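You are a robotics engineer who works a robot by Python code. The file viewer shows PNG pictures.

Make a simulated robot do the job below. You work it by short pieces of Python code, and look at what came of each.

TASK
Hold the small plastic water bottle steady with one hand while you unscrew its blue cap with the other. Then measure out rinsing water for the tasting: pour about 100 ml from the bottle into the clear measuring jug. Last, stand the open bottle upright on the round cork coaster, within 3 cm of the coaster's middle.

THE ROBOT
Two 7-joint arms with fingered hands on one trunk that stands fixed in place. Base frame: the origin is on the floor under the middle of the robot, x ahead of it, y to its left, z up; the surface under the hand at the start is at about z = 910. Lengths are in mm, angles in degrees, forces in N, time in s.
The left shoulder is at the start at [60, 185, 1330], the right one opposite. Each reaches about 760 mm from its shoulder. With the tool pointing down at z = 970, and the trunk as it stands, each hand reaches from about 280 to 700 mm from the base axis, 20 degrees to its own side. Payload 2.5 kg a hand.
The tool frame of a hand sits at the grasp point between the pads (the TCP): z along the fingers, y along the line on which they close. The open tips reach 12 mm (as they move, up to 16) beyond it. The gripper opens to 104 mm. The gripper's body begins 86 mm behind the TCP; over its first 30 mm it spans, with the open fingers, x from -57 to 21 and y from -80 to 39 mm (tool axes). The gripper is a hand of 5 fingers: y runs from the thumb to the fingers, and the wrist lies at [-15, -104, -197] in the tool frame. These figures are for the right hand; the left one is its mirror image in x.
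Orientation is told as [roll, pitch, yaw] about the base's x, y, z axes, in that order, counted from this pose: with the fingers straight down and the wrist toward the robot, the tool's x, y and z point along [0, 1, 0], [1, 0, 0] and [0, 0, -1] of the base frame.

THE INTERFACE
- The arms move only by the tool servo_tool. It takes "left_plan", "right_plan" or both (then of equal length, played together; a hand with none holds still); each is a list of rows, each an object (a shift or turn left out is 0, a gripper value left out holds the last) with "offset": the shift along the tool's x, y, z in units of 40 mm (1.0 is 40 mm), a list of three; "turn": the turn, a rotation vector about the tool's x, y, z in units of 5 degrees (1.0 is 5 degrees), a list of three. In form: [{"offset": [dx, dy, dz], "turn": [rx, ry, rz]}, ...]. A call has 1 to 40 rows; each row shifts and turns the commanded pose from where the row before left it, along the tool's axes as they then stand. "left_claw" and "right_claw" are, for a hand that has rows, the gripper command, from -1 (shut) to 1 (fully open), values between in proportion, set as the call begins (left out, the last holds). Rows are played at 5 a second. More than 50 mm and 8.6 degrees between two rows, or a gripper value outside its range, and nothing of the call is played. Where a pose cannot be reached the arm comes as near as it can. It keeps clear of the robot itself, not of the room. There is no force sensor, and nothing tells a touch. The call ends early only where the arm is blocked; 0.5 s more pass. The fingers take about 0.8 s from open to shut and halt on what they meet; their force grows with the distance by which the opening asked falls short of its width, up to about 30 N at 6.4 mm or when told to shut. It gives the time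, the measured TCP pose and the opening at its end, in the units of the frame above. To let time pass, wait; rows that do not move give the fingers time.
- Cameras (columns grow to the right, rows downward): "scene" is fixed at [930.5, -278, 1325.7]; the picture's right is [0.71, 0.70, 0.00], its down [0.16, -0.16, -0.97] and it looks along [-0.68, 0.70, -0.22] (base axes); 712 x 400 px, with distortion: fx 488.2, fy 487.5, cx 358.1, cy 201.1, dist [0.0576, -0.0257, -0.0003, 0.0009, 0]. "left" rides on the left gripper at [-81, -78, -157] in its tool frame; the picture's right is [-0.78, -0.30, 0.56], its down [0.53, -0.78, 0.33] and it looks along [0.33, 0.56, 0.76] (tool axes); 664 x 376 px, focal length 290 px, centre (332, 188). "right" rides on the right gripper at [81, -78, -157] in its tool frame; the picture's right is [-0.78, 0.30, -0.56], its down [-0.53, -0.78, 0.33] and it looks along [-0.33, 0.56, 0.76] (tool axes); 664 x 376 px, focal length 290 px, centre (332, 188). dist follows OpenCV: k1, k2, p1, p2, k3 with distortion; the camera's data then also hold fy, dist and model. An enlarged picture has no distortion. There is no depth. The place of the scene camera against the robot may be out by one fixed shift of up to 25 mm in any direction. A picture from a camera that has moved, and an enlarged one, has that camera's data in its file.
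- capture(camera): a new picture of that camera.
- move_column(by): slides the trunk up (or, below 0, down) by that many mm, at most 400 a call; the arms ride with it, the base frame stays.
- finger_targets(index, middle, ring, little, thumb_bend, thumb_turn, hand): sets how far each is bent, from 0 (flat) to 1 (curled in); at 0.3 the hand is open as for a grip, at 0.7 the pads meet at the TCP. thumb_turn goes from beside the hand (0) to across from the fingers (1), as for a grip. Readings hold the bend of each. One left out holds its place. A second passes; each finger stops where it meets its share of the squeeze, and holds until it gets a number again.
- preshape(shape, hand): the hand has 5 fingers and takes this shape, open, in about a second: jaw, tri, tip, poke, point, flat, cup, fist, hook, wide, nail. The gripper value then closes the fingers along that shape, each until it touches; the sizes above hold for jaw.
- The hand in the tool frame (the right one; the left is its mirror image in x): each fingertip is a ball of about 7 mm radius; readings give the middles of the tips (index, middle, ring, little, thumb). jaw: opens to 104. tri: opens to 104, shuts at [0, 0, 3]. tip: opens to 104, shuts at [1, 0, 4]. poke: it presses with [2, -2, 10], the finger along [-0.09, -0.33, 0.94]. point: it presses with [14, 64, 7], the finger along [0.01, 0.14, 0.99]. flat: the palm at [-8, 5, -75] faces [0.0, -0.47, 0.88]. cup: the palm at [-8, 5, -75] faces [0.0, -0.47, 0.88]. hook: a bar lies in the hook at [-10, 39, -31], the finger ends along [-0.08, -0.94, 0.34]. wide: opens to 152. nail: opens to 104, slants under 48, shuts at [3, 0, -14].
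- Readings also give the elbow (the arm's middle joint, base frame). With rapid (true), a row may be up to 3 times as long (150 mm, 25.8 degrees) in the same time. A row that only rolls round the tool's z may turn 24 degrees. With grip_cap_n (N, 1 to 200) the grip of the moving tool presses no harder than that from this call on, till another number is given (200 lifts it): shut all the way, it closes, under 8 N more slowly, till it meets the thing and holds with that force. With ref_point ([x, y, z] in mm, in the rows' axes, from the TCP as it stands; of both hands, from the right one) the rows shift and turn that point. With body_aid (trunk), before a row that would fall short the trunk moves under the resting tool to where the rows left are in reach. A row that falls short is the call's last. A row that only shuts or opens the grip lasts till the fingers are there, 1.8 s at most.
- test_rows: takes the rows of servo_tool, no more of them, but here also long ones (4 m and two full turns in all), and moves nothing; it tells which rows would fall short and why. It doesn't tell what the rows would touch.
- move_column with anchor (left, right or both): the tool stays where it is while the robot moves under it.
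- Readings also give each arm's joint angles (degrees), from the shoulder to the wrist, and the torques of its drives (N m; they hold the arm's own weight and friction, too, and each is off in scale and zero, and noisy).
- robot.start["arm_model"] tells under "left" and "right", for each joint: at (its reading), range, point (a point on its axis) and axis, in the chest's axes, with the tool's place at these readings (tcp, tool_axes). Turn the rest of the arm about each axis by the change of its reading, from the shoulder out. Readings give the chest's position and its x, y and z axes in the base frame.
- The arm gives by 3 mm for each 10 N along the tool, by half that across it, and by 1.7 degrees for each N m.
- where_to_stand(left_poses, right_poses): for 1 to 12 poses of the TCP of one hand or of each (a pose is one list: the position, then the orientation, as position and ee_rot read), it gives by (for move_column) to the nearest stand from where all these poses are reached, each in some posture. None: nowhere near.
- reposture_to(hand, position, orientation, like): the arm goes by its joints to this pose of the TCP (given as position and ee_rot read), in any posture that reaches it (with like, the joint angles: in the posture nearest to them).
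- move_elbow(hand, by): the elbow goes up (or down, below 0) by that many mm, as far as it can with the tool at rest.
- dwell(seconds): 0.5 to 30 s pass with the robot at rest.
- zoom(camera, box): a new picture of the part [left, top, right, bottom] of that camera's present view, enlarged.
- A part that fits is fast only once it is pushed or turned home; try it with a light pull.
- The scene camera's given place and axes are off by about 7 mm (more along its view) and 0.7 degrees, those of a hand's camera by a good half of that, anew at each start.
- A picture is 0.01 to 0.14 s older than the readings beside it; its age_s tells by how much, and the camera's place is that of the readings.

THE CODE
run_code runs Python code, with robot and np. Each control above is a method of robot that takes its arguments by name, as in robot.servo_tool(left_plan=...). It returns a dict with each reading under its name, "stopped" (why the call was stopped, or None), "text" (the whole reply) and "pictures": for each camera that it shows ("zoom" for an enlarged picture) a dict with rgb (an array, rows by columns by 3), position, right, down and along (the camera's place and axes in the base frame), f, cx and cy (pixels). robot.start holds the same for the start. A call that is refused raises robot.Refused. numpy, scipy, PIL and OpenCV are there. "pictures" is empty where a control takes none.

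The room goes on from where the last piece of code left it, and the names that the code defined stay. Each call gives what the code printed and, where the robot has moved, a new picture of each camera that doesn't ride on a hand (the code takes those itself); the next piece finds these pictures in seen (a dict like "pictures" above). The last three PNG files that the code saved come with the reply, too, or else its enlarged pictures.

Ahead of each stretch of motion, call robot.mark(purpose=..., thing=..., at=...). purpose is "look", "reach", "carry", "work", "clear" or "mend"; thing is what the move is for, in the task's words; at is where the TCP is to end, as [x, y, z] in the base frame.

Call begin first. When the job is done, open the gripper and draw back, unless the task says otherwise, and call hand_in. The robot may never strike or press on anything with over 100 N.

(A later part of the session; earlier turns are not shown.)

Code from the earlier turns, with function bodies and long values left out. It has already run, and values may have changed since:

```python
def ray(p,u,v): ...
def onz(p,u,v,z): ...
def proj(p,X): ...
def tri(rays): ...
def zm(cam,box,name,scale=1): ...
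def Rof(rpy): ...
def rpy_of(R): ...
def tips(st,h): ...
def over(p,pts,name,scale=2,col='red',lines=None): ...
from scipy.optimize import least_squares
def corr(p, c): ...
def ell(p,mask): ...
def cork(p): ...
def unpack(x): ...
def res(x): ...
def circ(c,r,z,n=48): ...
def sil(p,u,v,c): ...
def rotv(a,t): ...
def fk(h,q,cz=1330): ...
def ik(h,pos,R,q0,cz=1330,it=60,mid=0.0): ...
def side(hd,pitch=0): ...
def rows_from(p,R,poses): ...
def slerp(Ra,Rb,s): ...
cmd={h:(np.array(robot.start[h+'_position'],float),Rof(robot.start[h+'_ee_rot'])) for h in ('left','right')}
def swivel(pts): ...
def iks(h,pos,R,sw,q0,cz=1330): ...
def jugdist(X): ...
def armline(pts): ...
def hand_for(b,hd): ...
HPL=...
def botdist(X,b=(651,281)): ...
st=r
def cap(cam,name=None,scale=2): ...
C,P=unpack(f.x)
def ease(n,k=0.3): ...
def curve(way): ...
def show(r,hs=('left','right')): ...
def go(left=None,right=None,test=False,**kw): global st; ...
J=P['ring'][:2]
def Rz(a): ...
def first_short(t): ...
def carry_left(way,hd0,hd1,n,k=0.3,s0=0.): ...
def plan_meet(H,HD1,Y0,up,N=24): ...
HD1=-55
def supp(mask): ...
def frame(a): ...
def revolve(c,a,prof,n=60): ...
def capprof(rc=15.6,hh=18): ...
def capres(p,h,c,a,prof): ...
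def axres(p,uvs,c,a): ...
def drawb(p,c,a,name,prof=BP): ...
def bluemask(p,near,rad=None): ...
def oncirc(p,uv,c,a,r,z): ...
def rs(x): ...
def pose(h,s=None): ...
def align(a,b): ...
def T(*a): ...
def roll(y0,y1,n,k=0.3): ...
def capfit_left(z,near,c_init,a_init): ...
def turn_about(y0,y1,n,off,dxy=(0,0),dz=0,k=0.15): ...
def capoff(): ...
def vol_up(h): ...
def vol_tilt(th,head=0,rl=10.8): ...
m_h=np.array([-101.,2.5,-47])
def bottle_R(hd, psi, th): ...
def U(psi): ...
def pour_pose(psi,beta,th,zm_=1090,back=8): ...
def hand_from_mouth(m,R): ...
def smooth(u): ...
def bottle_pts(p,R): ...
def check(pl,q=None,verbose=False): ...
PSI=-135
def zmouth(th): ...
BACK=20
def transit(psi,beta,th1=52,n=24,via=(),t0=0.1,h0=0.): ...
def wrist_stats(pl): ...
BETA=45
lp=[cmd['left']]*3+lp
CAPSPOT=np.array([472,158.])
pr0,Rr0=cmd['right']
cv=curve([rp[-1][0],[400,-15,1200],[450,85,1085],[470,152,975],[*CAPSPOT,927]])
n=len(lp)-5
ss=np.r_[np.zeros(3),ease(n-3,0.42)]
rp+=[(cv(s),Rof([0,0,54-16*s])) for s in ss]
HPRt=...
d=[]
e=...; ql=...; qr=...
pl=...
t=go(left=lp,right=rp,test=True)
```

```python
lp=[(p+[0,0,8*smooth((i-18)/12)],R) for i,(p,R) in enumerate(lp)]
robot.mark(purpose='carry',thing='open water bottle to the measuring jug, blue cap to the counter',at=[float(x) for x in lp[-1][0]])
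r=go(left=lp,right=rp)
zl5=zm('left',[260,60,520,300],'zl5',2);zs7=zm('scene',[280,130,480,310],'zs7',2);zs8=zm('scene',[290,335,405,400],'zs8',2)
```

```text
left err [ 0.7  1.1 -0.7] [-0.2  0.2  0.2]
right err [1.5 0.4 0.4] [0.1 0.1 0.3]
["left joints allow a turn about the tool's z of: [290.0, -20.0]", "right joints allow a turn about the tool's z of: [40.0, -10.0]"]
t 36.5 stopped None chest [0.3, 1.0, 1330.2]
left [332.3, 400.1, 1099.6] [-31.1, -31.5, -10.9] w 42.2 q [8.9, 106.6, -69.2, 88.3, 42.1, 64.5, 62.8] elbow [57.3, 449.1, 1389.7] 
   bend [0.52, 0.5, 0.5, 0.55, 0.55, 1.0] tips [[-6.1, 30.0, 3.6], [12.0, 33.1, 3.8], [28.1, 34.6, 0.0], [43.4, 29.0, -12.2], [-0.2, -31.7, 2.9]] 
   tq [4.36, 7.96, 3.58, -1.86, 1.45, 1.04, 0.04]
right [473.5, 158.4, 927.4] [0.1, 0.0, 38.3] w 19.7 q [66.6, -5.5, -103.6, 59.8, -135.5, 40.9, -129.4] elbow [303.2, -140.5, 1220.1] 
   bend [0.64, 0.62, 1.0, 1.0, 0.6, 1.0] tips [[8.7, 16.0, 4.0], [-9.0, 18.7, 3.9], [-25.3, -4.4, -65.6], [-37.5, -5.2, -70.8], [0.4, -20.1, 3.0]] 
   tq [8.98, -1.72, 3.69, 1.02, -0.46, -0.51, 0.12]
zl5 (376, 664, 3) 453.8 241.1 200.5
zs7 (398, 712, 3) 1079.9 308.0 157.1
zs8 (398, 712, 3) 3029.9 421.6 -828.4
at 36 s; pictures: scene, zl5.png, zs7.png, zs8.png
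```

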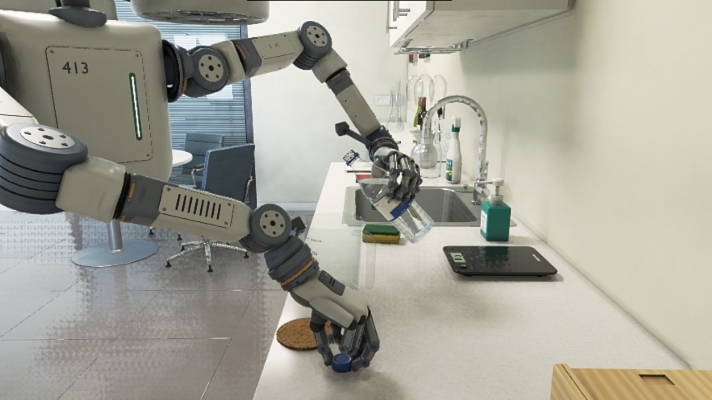

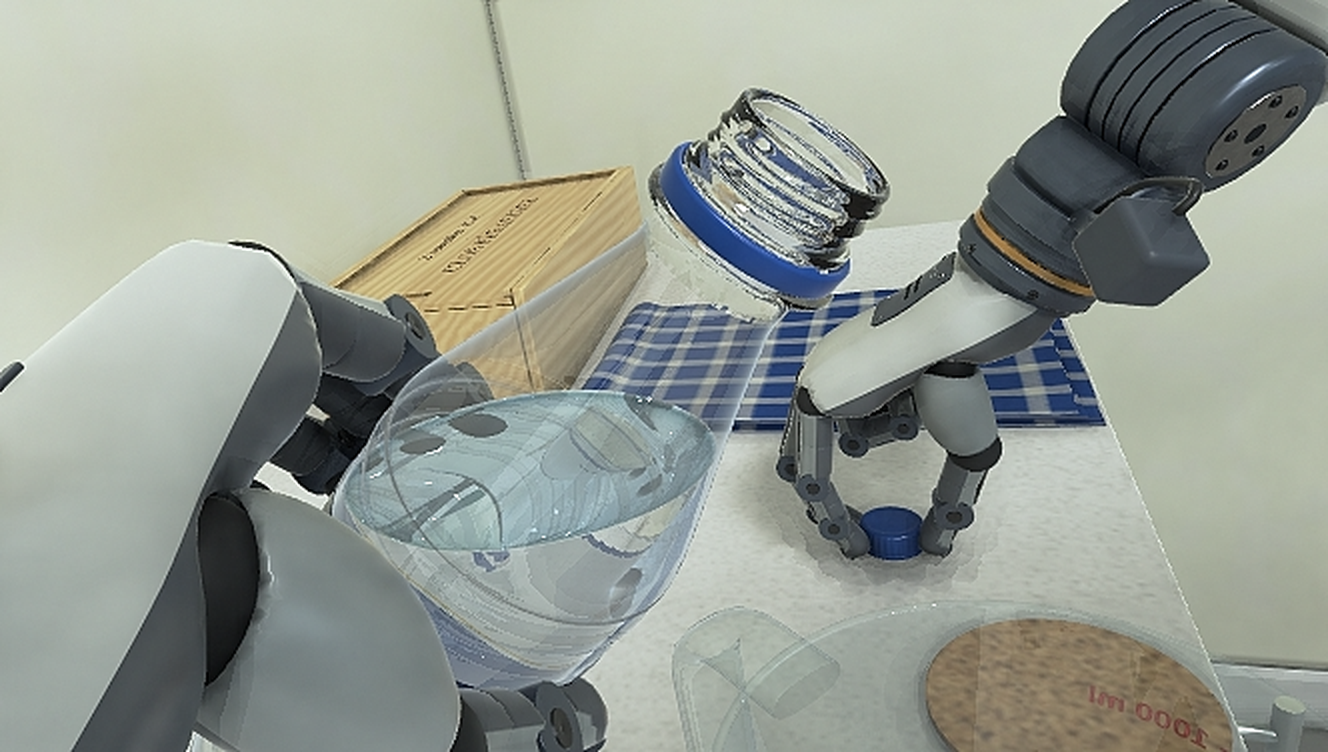

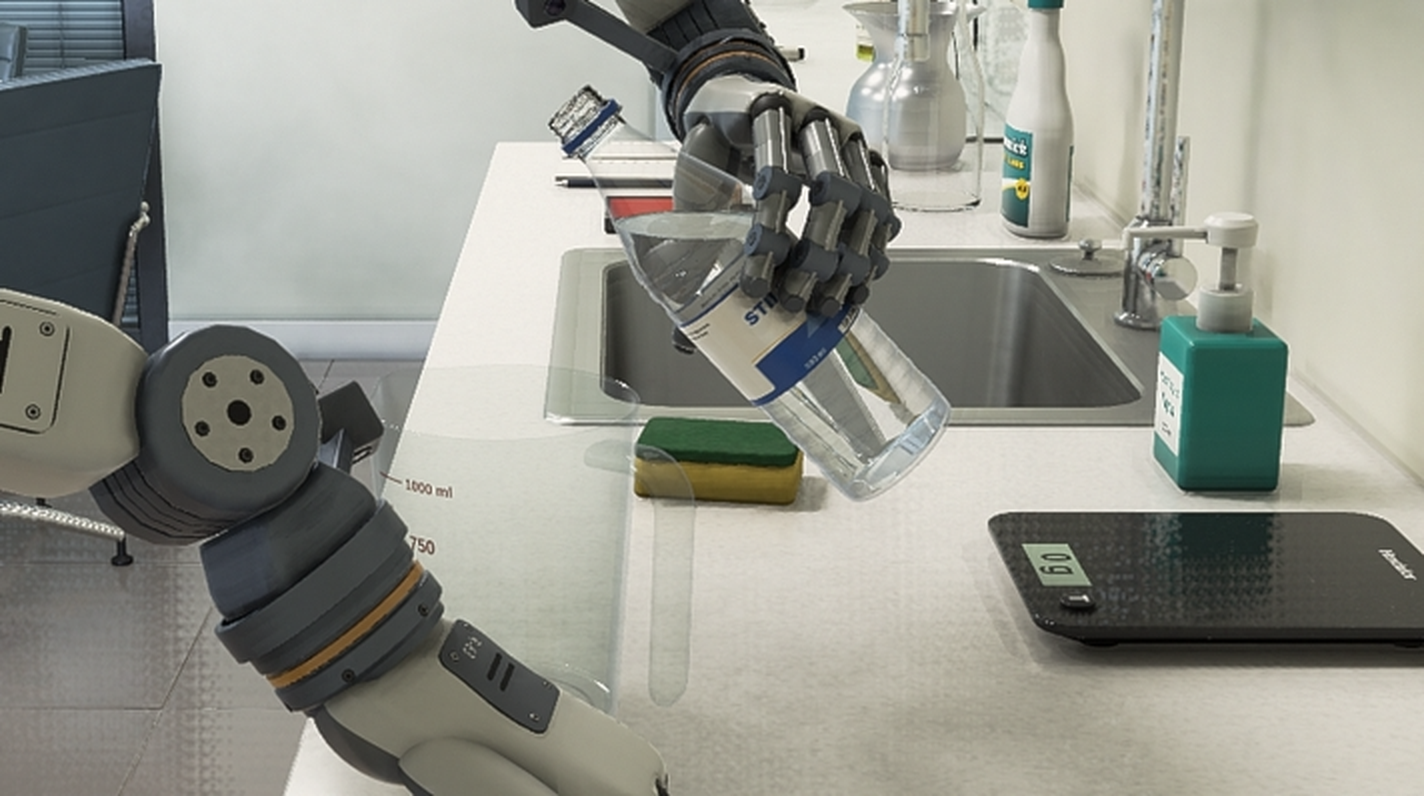

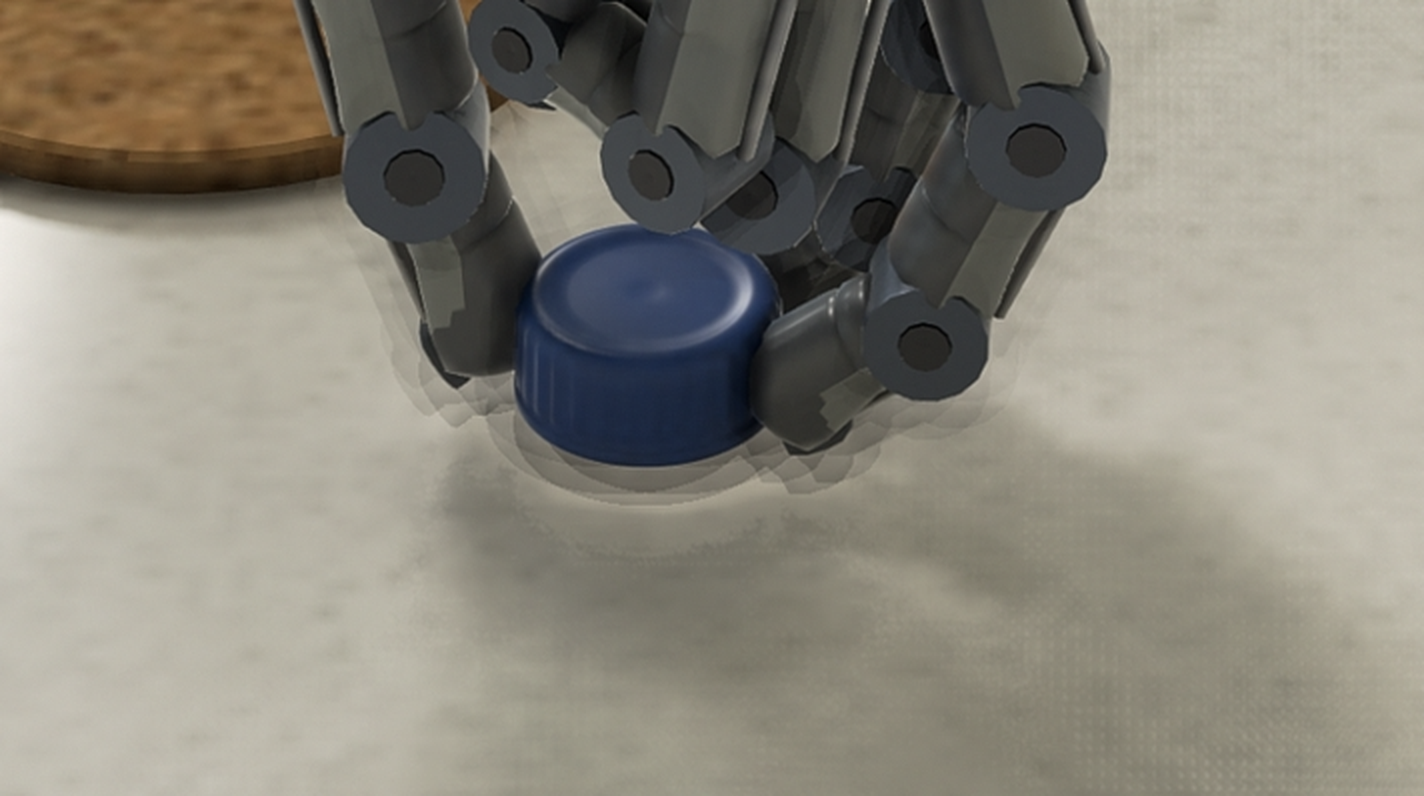

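```python
p,R=cmd['right']
robot.mark(purpose='carry',thing='blue cap',at=[float(x) for x in p-[0,0,6.8]])
r=go(right=[(p-[0,0,d],R) for d in (4,6.8)])
zs8=zm('scene',[290,335,405,400],'zs8',2)
```

```text
right err [0.7 1.2 1.2] [0.2 0.1 0.3]
["right joints allow a turn about the tool's z of: [40.0, -10.0]"]
t 37.3 stopped None chest [0.3, 0.2, 1330.1]
right [472.7, 159.2, 921.4] [0.2, 0.0, 38.3] w 19.8 q [63.8, -5.5, -99.8, 58.5, -137.4, 41.8, -132.5] elbow [300.0, -138.6, 1209.1] 
   bend [0.64, 0.62, 1.0, 1.0, 0.6, 1.0] tips [[7.7, 14.6, 4.8], [-9.0, 18.7, 3.9], [-25.3, -4.4, -65.6], [-37.5, -5.2, -70.8], [0.4, -20.1, 3.0]] 
   tq [7.78, -1.61, 2.47, 0.76, -0.11, -0.16, -0.01]
zs8 (398, 712, 3) 3029.9 421.6 -828.4
at 37 s; pictures: scene, zs8.png
```

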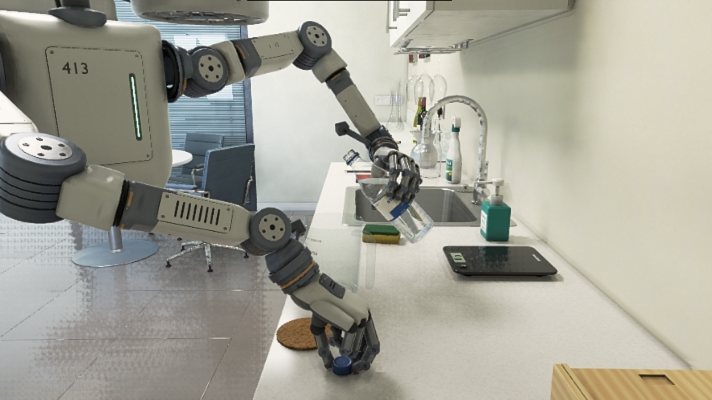

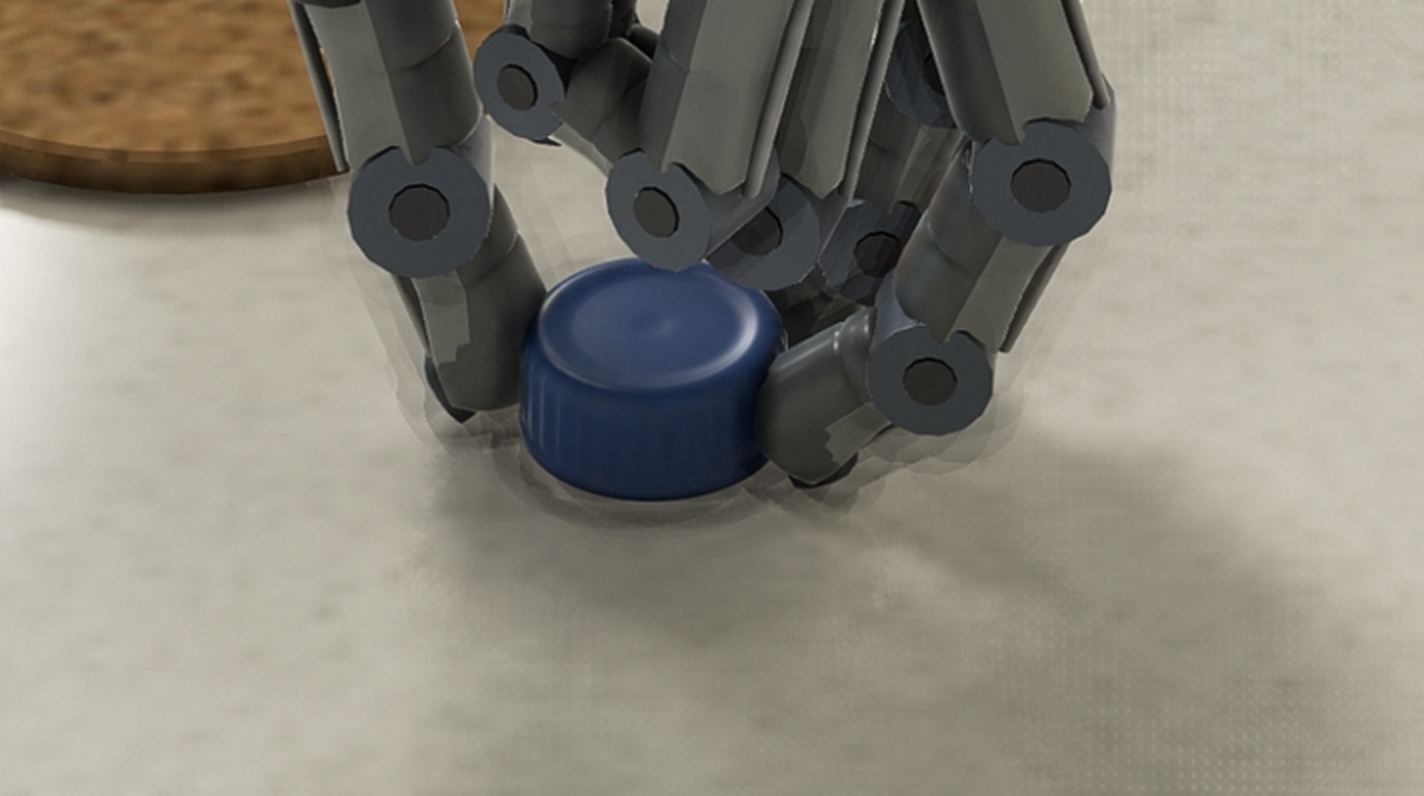

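```python
p,R=cmd['right'];rest=np.array([450,-70,1130.])
robot.mark(purpose='clear',thing='blue cap',at=[float(x) for x in rest])
cv=curve([p,p+[0,-2,45],[462,80,1050],rest])
rp=[(p,R),(p+[0,0,0.5],R)]+[(cv(s),Rof([0,0,38-18*s])) for s in ease(12,0.35)]
if 'every row' in go(right=rp,test=True): r=go(right=rp,right_claw=0.5)
zs7=zm('scene',[290,135,450,310],'zs7',2);zs9=zm('scene',[325,140,445,250],'zs9',2);zl5=zm('left',[260,60,520,300],'zl5',2)
```

```text
every row is in reach
right fingertips at the last pose, as now bent (base frame): [[462.0, -57.0, 1125.0], [471.0, -72.0, 1125.0], [456.0, -94.0, 1195.0], [459.0, -106.0, 1200.0], [432.0, -76.0, 1126.0]]
right err [ 1.1  1.8 -1.9] [ 0.2 -0.2  0.3]
["right joints allow a turn about the tool's z of: [320.0, -30.0]"]
t 42.0 stopped None chest [0.5, 0.8, 1332.4]
right [451.1, -68.2, 1128.1] [0.1, -0.2, 20.3] w 76.3 q [80.1, 44.9, -80.0, 118.7, -124.7, 73.6, -124.4] elbow [264.1, -360.2, 1302.9] 
   bend [0.4, 0.4, 0.95, 0.96, 0.41, 0.99] tips [[8.7, 45.8, 4.5], [-9.3, 45.2, 4.3], [-25.3, -7.0, -54.6], [-35.7, -8.5, -62.4], [0.7, -47.1, 2.4]] 
   tq [8.63, 0.03, 5.14, 0.06, -0.46, -0.35, 0.05]
zs7 (398, 712, 3) 1110.2 329.0 150.2
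zs9 (398, 712, 3) 1764.9 259.0 220.8
zl5 (376, 664, 3) 453.8 241.1 200.5
at 42 s; pictures: scene, zs7.png, zs9.png, zl5.png
```

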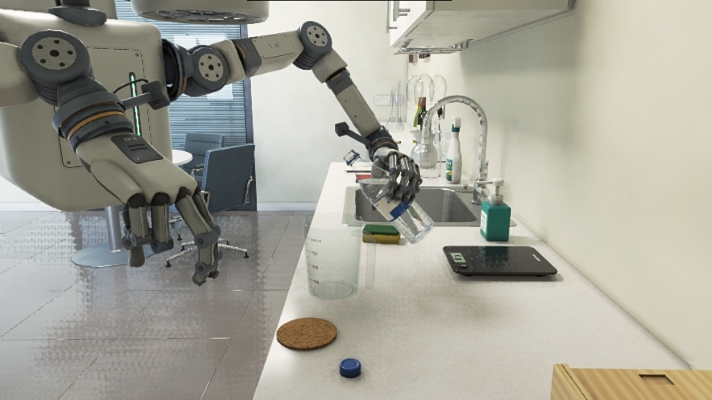

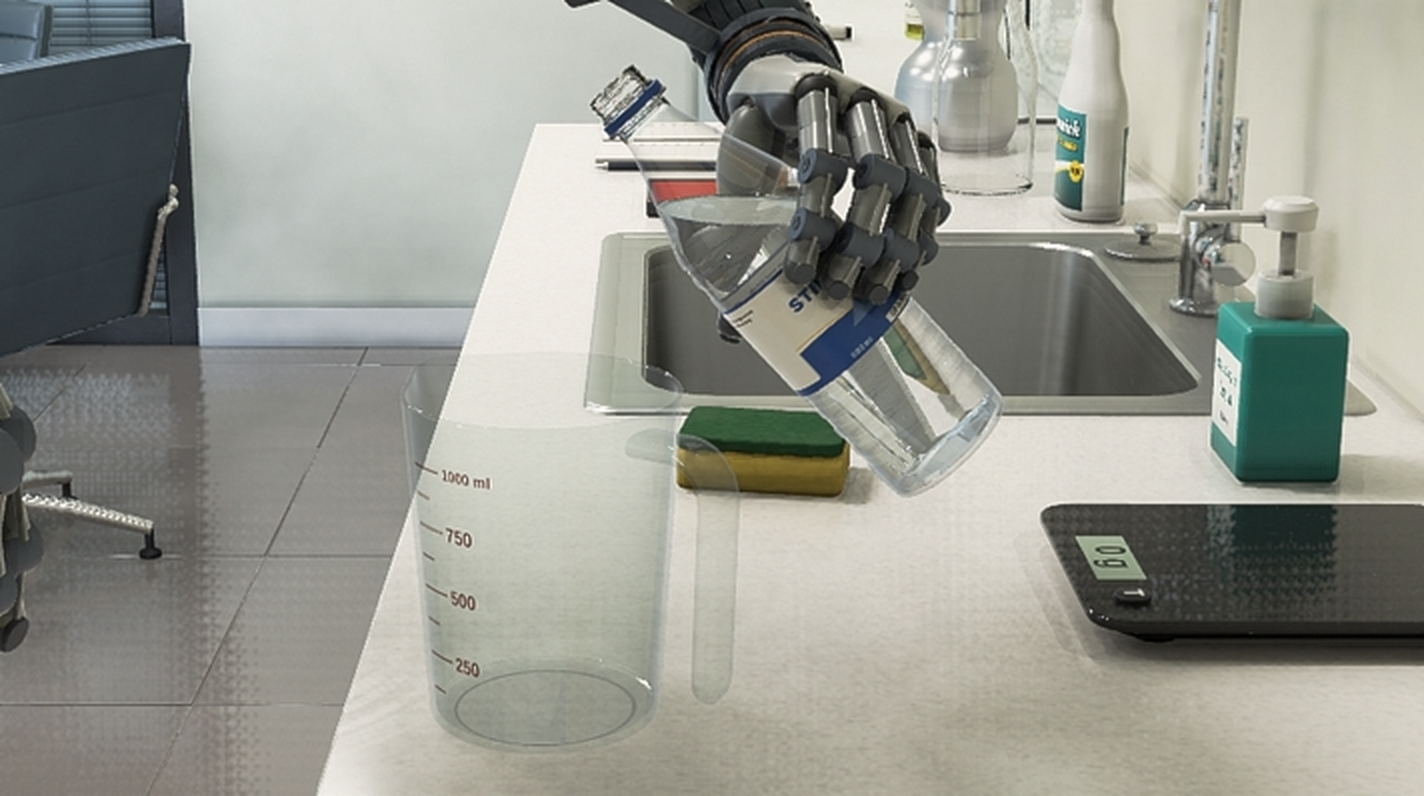

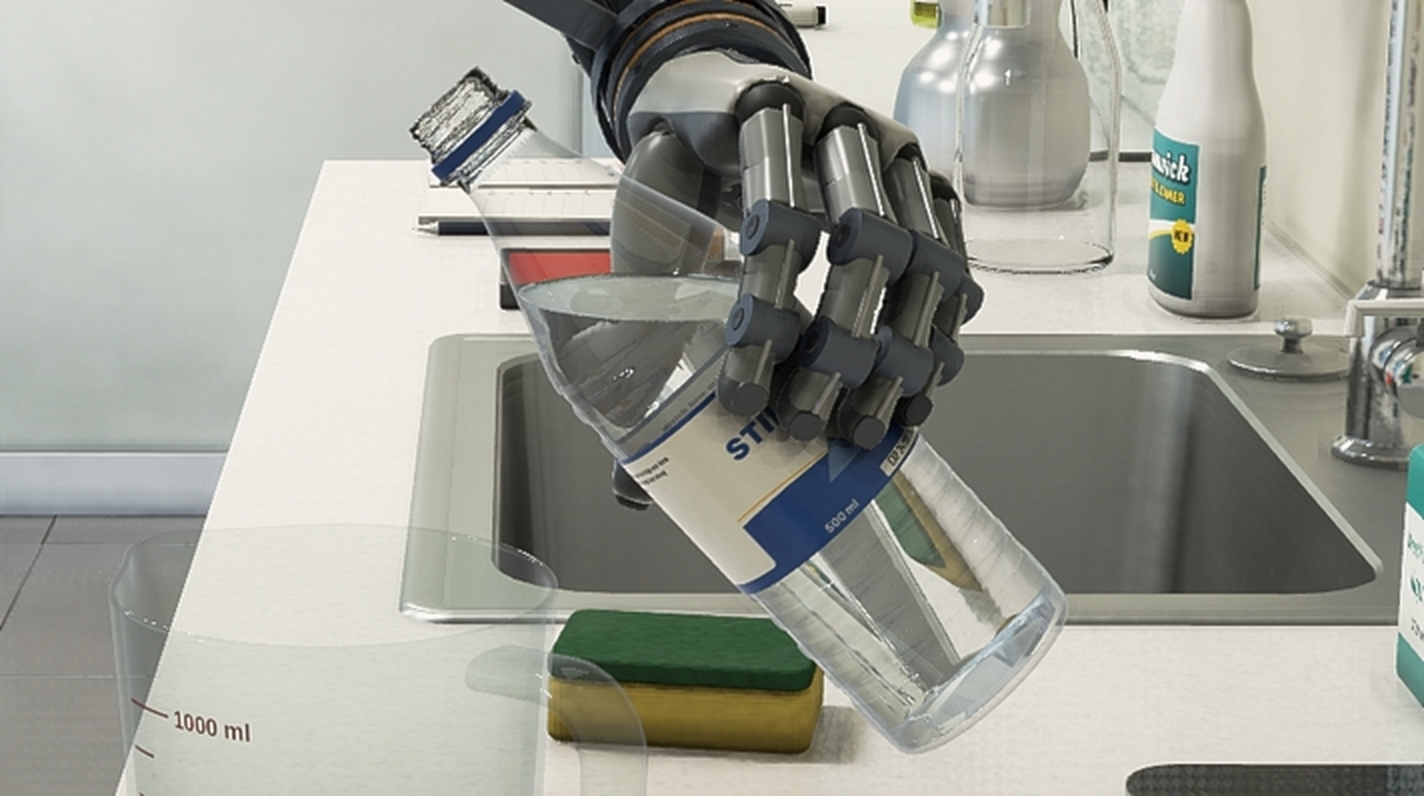

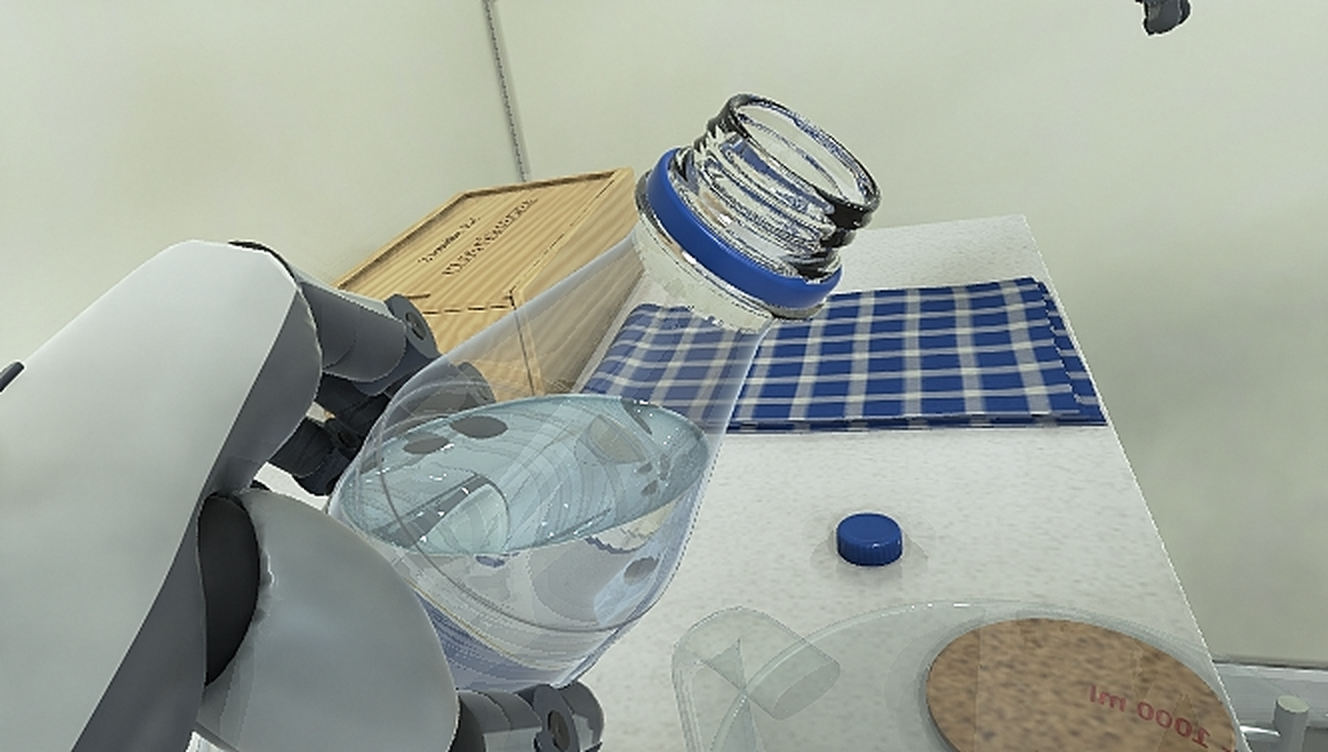

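```python
OZ=np.array([-214.5,-208,-203,-150,-101,-82,-75,-67,-54,-40.6,-28.3,-24]);OR_=np.array([26,31,32.3,32.7,32.7,31.8,30.4,27.9,23.2,18.3,13.8,13.1])
def silres(p,uvs,m,a):
    out=[]
    for u,v in uvs:
        o,d=ray(p,u/2,v/2);t0=(m-100*a-o)@d;X=o+np.linspace(t0-130,t0+130,1041)[:,None]*d-m
        z=X@a;r=np.linalg.norm(X-z[:,None]*a,axis=1);g=r-np.interp(z,OZ,OR_)+np.maximum(z+24,0)*2+np.maximum(-214.5-z,0)*2;out.append(g.min())
    return np.array(out)
def ptres(p,uv,X): return (proj(p,X)[0]-np.array(uv)/2)*np.linalg.norm(X-p['position'])/p['f']
def fitbottle(sil_,pts_,x0=None):
    pL,RL=pose('left')
    def f(x):
        m=pL+RL@x[:3];ah=np.array([-np.cos(np.radians(x[3])),np.radians(x[4]),-np.sin(np.radians(x[3]))]);a=RL@(ah/np.linalg.norm(ah))
        return np.concatenate([silres(p,u,m,a) for p,u in sil_]+[ptres(p,uv,m+z*a) for p,uv,z in pts_])
    s=least_squares(f,[-99,2,-52,25,0.1] if x0 is None else x0,diff_step=None,x_scale=1);x=s.x
    ah=np.array([-np.cos(np.radians(x[3])),np.radians(x[4]),-np.sin(np.radians(x[3]))]);ah/=np.linalg.norm(ah);a=RL@ah;m=pL+RL@x[:3]
    print('in hand',x,'res',s.fun,'\nmouth',m,'tilt',np.degrees(np.arccos(a[2])).round(1),'heading',np.degrees(np.arctan2(a[1],a[0])).round(1))
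    return x[:3],ah,m,a
Ps,Pl=corr(zs9,C['s']),corr(zl5,C['l'])
mh,ah,m,a=fitbottle([(Ps,[(620,460),(748,592),(880,738),(920,432),(1058,585),(500,250),(580,160)]),(Pl,[(600,256),(500,318),(420,375),(752,365),(722,460),(690,540)])],[(Ps,(443,100),0),(Pl,(803,152),0)])
BP2=[(12.5,0),(15.2,-13),(15.2,-17),(30.4,-75),(32.7,-100.6),(32.7,-150.6),(31,-208)]
drawb(Ps,m,a,'a',BP2);drawb(Pl,m,a,'b',BP2)
print('axis at tool x=0:',mh+ah*(-mh[0]/ah[0]),'distance from mouth',mh[0]/ah[0])
over(corr(zs7,C['s']),None,'c',lines=[circ(J,59.5,1056),circ(J,49,912)])
```

```text
in hand [-91.9  -1.  -60.6  25.8   2. ] res [-1.1 -1.6  0.8 -0.9 -0.1 -1.2 -1.3 -0.1  0.4 -0.1 -0.1  0.6  0.2  0.5
  0.2 -0.1  0.1] 
mouth [ 271.3  362.9 1183. ] tilt 43.3 heading -137.7
axis at tool x=0: [  0.   -4.6 -16.3] distance from mouth 102.1259662208368
at 42 s; pictures: a.png, b.png, c.png
```

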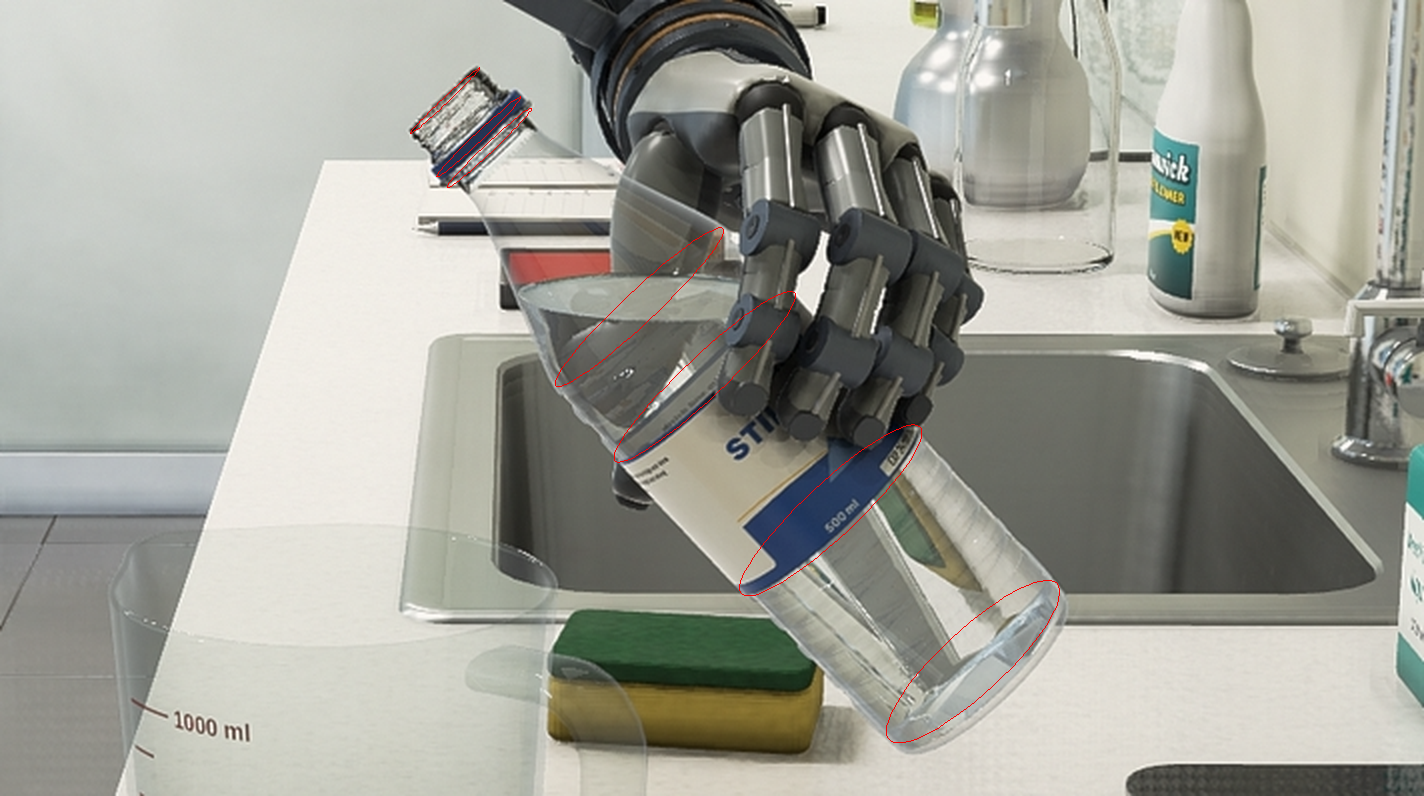

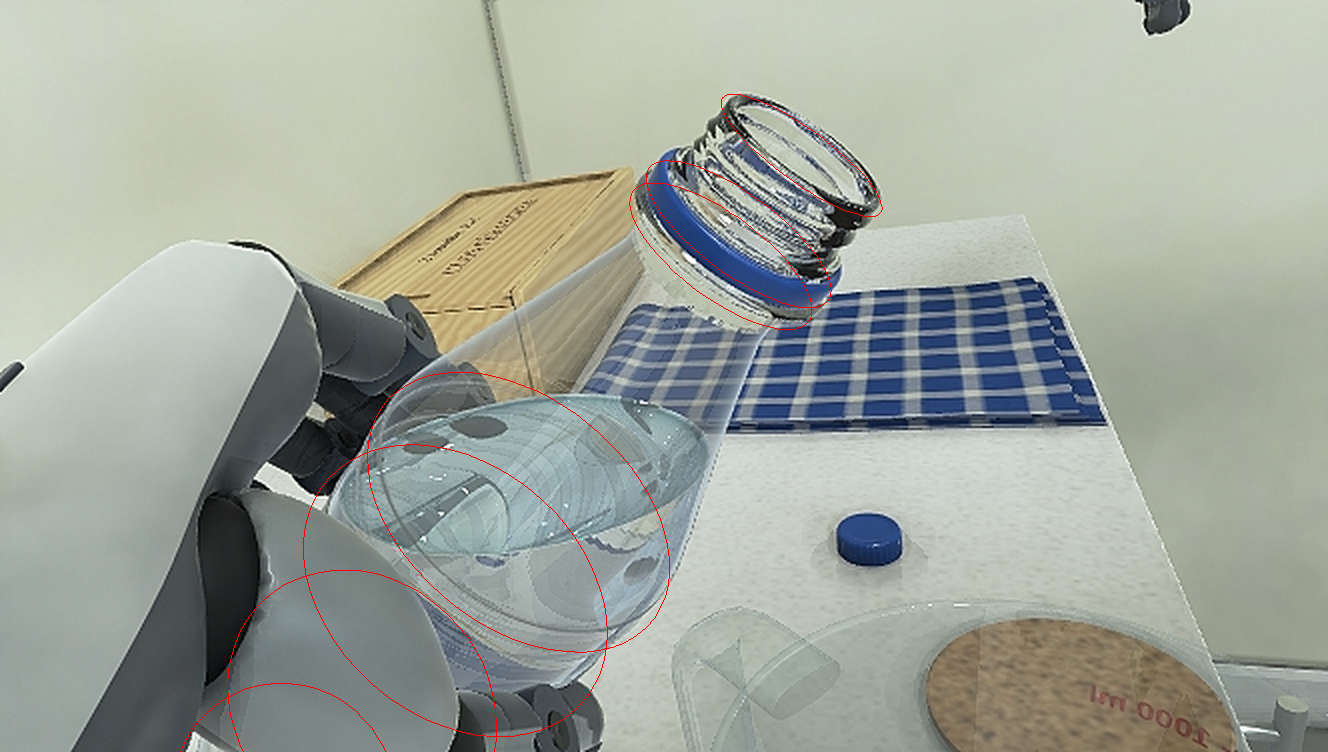

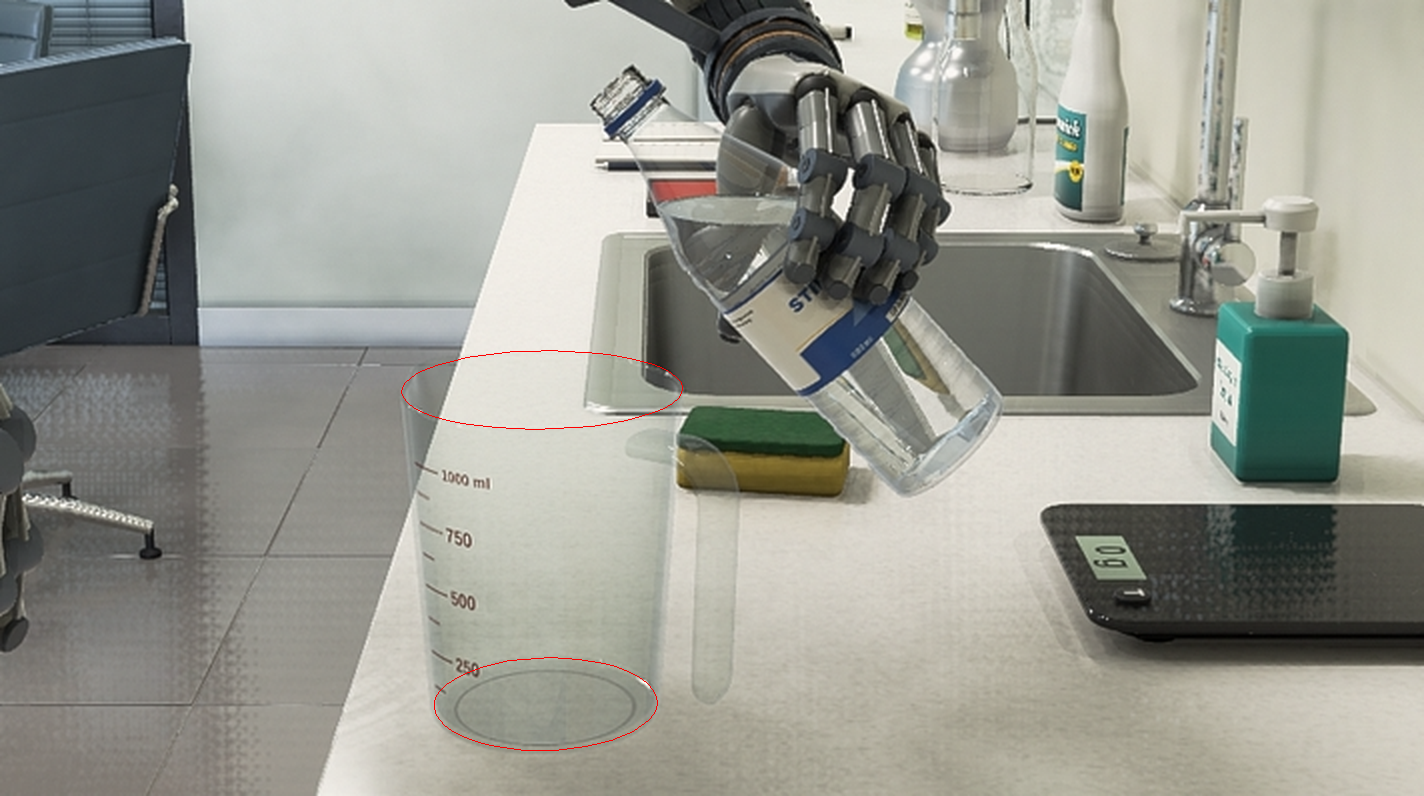

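```python
OZ=OZ+1.7
BP2=[(12.3,0),(15.2,-11.3),(15.2,-15.3),(30.4,-73.3),(32.5,-98.9),(32.5,-148.9),(31,-206.3)]
mh,ah,m,a=fitbottle([(Ps,[(620,460),(748,592),(880,738),(920,432),(1058,585),(500,250),(580,160)]),(Pl,[(600,256),(500,318),(420,375),(752,365),(722,460),(690,540)])],[(Ps,(443,100),0),(Pl,(803,152),0),(Ps,(481,136),-13.3),(Pl,(745,229),-13.3)])
m_h,a_h=mh,ah
def tilt_plan(th1,n,back=BACK,k=0.35,zfun=None):
    p0,R0=cmd['left'];pm,Rm=pose('left');a=Rm@a_h;th0=np.degrees(np.arccos(a[2]));psi=np.degrees(np.arctan2(a[1],a[0]))
    m0=p0+R0@m_h;zf=zfun or zmouth;out=[]
    for s in ease(n,k):
        th=th0+(th1-th0)*s;R=rotv([-np.sin(np.radians(psi)),np.cos(np.radians(psi)),0],np.radians(th-th0))@R0
        mt=np.r_[J,zf(th)]-back*U(psi);d0=m0-(np.r_[J,zf(th0)]-back*U(psi))
        out.append(hand_from_mouth(mt+d0*(1-s),R))
    return out
def zmouth(th): return np.interp(th,[40,50,55,62,70,76,82,88],[1195,1172,1158,1138,1118,1106,1099,1095])
lp=tilt_plan(73,11);print(check(lp),[round(jugdist(bottle_pts(*x)).min()) for x in lp])
robot.mark(purpose='work',thing='pour water into the measuring jug',at=[float(x) for x in lp[-1][0]])
if 'every row' in go(left=lp,test=True): r=go(left=lp)
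zs7=zm('scene',[290,180,450,310],'zs7',2);zs9=zm('scene',[320,165,460,245],'zs9',2);L6=cap('left','l6');zl5=zm('left',[260,60,520,300],'zl5',2)
```

```text
in hand [-91.9  -0.5 -60.   25.9   1.8] res [-1.2 -1.6  1.1 -0.9  0.3 -1.8 -1.7 -0.7 -0.3 -0.7 -0.6  0.2 -0.2  0.6
  0.5 -0.2  0.2 -0.2  0.8 -1.   0.5] 
mouth [ 271.9  362.5 1182.8] tilt 43.4 heading -138.1
(array([ 17.,  22., 168., 168.,  40.,  -0.]), array([ 14., 100., -75.,  88.,  51.,  64.,  25.])) [34, 33, 32, 31, 29, 25, 22, 22, 19, 17, 17]
every row is in reach
left fingertips at the last pose, as now bent (base frame): [[377.0, 386.0, 1092.0], [387.0, 400.0, 1094.0], [394.0, 416.0, 1099.0], [391.0, 434.0, 1104.0], [343.0, 416.0, 1049.0]]
left err [ 1.1  0.1 -0.8] [-0.  -0.   0.2]
["left joints allow a turn about the tool's z of: [220.0, -100.0]"]
t 44.7 stopped None chest [0.5, 0.8, 1332.4]
left [360.5, 404.4, 1072.9] [3.2, -45.2, -32.7] w 40.9 q [14.3, 99.5, -75.2, 88.3, 51.5, 64.3, 24.4] elbow [58.8, 455.2, 1356.0] 
   bend [0.53, 0.52, 0.52, 0.58, 0.55, 0.98] tips [[-5.1, 28.9, 3.3], [10.9, 31.3, 3.5], [28.0, 29.9, -0.7], [42.5, 24.5, -12.3], [-3.9, -32.6, 3.2]] 
   tq [5.03, 8.11, 3.41, -0.63, 1.42, 1.26, -0.05]
zs7 (398, 712, 3) 1494.4 319.7 64.5
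zs9 (398, 712, 3) 2425.2 198.1 179.4
zl5 (376, 664, 3) 453.8 241.1 200.5
at 45 s; pictures: scene, zs9.png, l6.png, zl5.png
```

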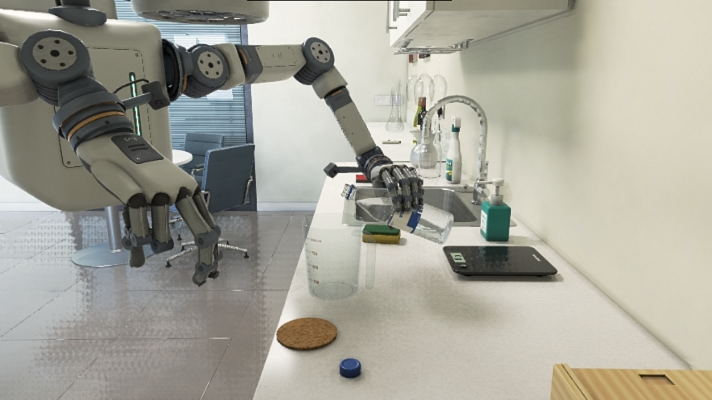

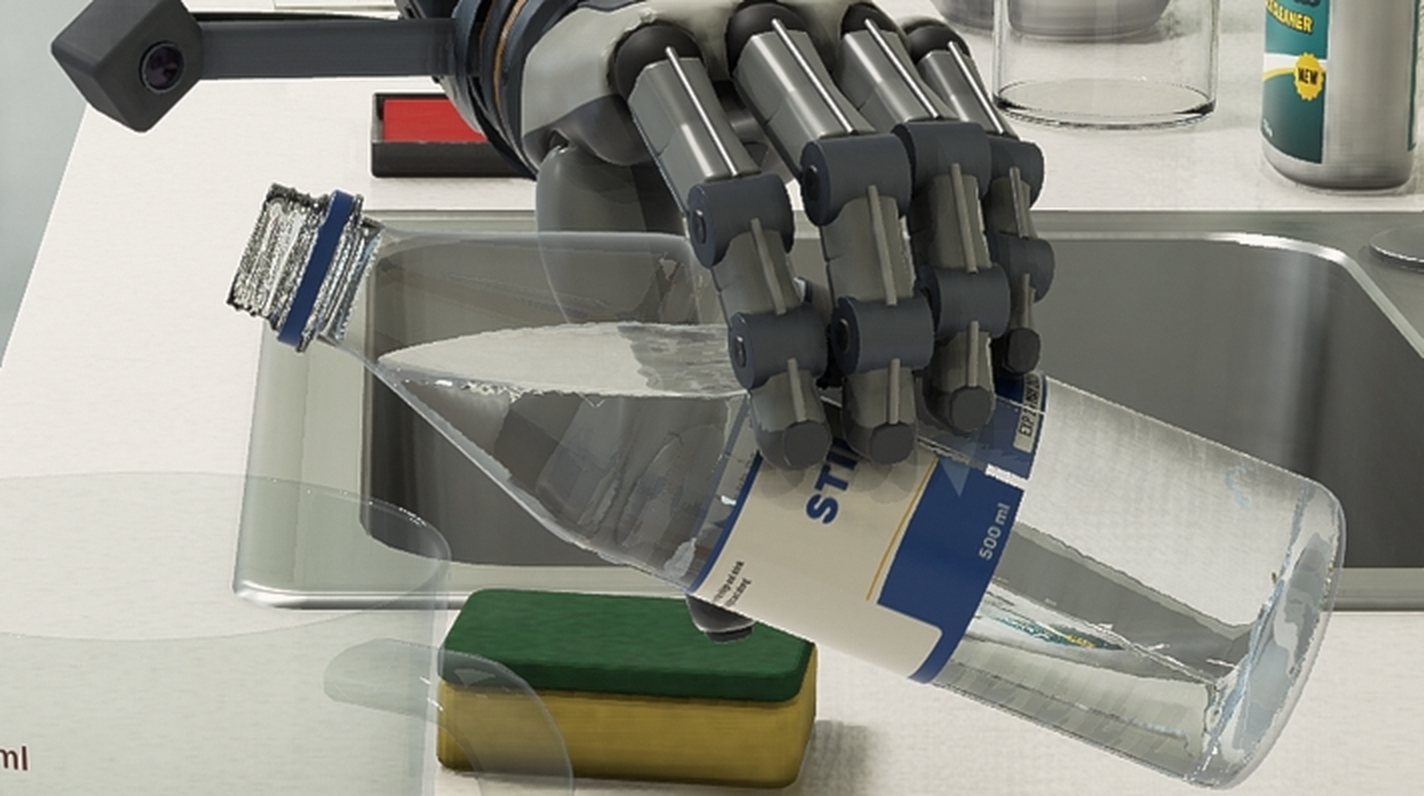

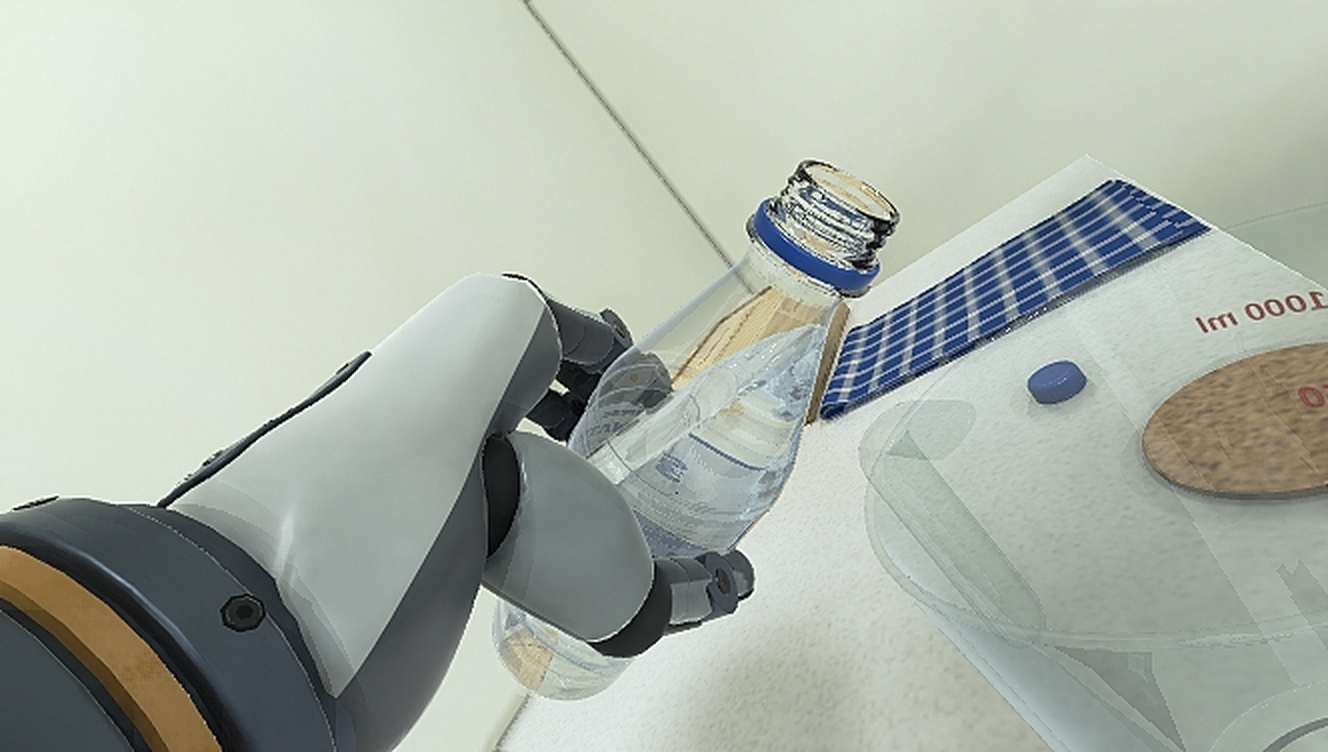

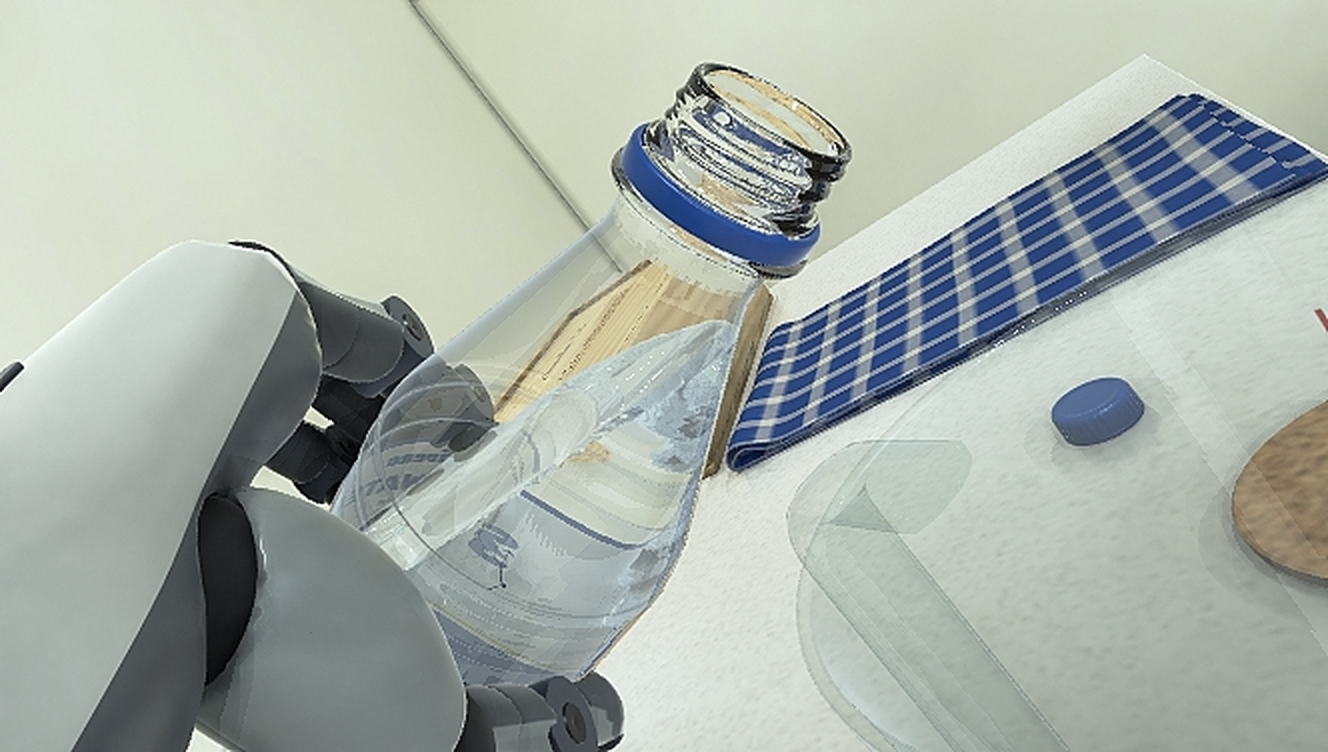

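```python
Ps,Pl=corr(zs9,C['s']),corr(zl5,C['l'])
mh,ah,m,a=fitbottle([(Ps,[(692,593),(918,682),(1180,775),(1048,377),(1290,472),(450,437),(500,232)]),(Pl,[(590,232),(500,305),(430,362),(745,320),(712,440),(690,525)])],[(Ps,(249,245),0),(Pl,(775,112),0),(Ps,(313,270),-13.3),(Pl,(724,195),-13.3)])
drawb(Ps,m,a,'a',BP2);drawb(Pl,m,a,'b',BP2)
print('axis at tool x=0:',mh+ah*(-mh[0]/ah[0]),'distance from mouth',mh[0]/ah[0])
print('mouth rel jug: along',(m[:2]-J)@U(-138)[:2],'across',(m[:2]-J)@U(-48)[:2])
print('gravity in tool',pose('left')[1].T@[0,0,-1.]*100)
```

```text
in hand [-91.4   4.2 -63.7  26.3   7.6] res [-0.7 -0.1  0.3 -0.9  0.2 -1.5 -0.4 -1.  -0.9 -0.8 -0.8 -1.  -1.   0.3
  0.2 -0.5  0.1  0.5  0.2 -1.2  0.7] 
mouth [ 276.8  345.4 1117.1] tilt 68.4 heading -134.1
axis at tool x=0: [  0.   -9.3 -18.5] distance from mouth 102.8747705970725
mouth rel jug: along -21.254359978431847 across 1.691377802569358
gravity in tool [ -3.9 -71.   70.4]
at 45 s; pictures: a.png, b.png
```

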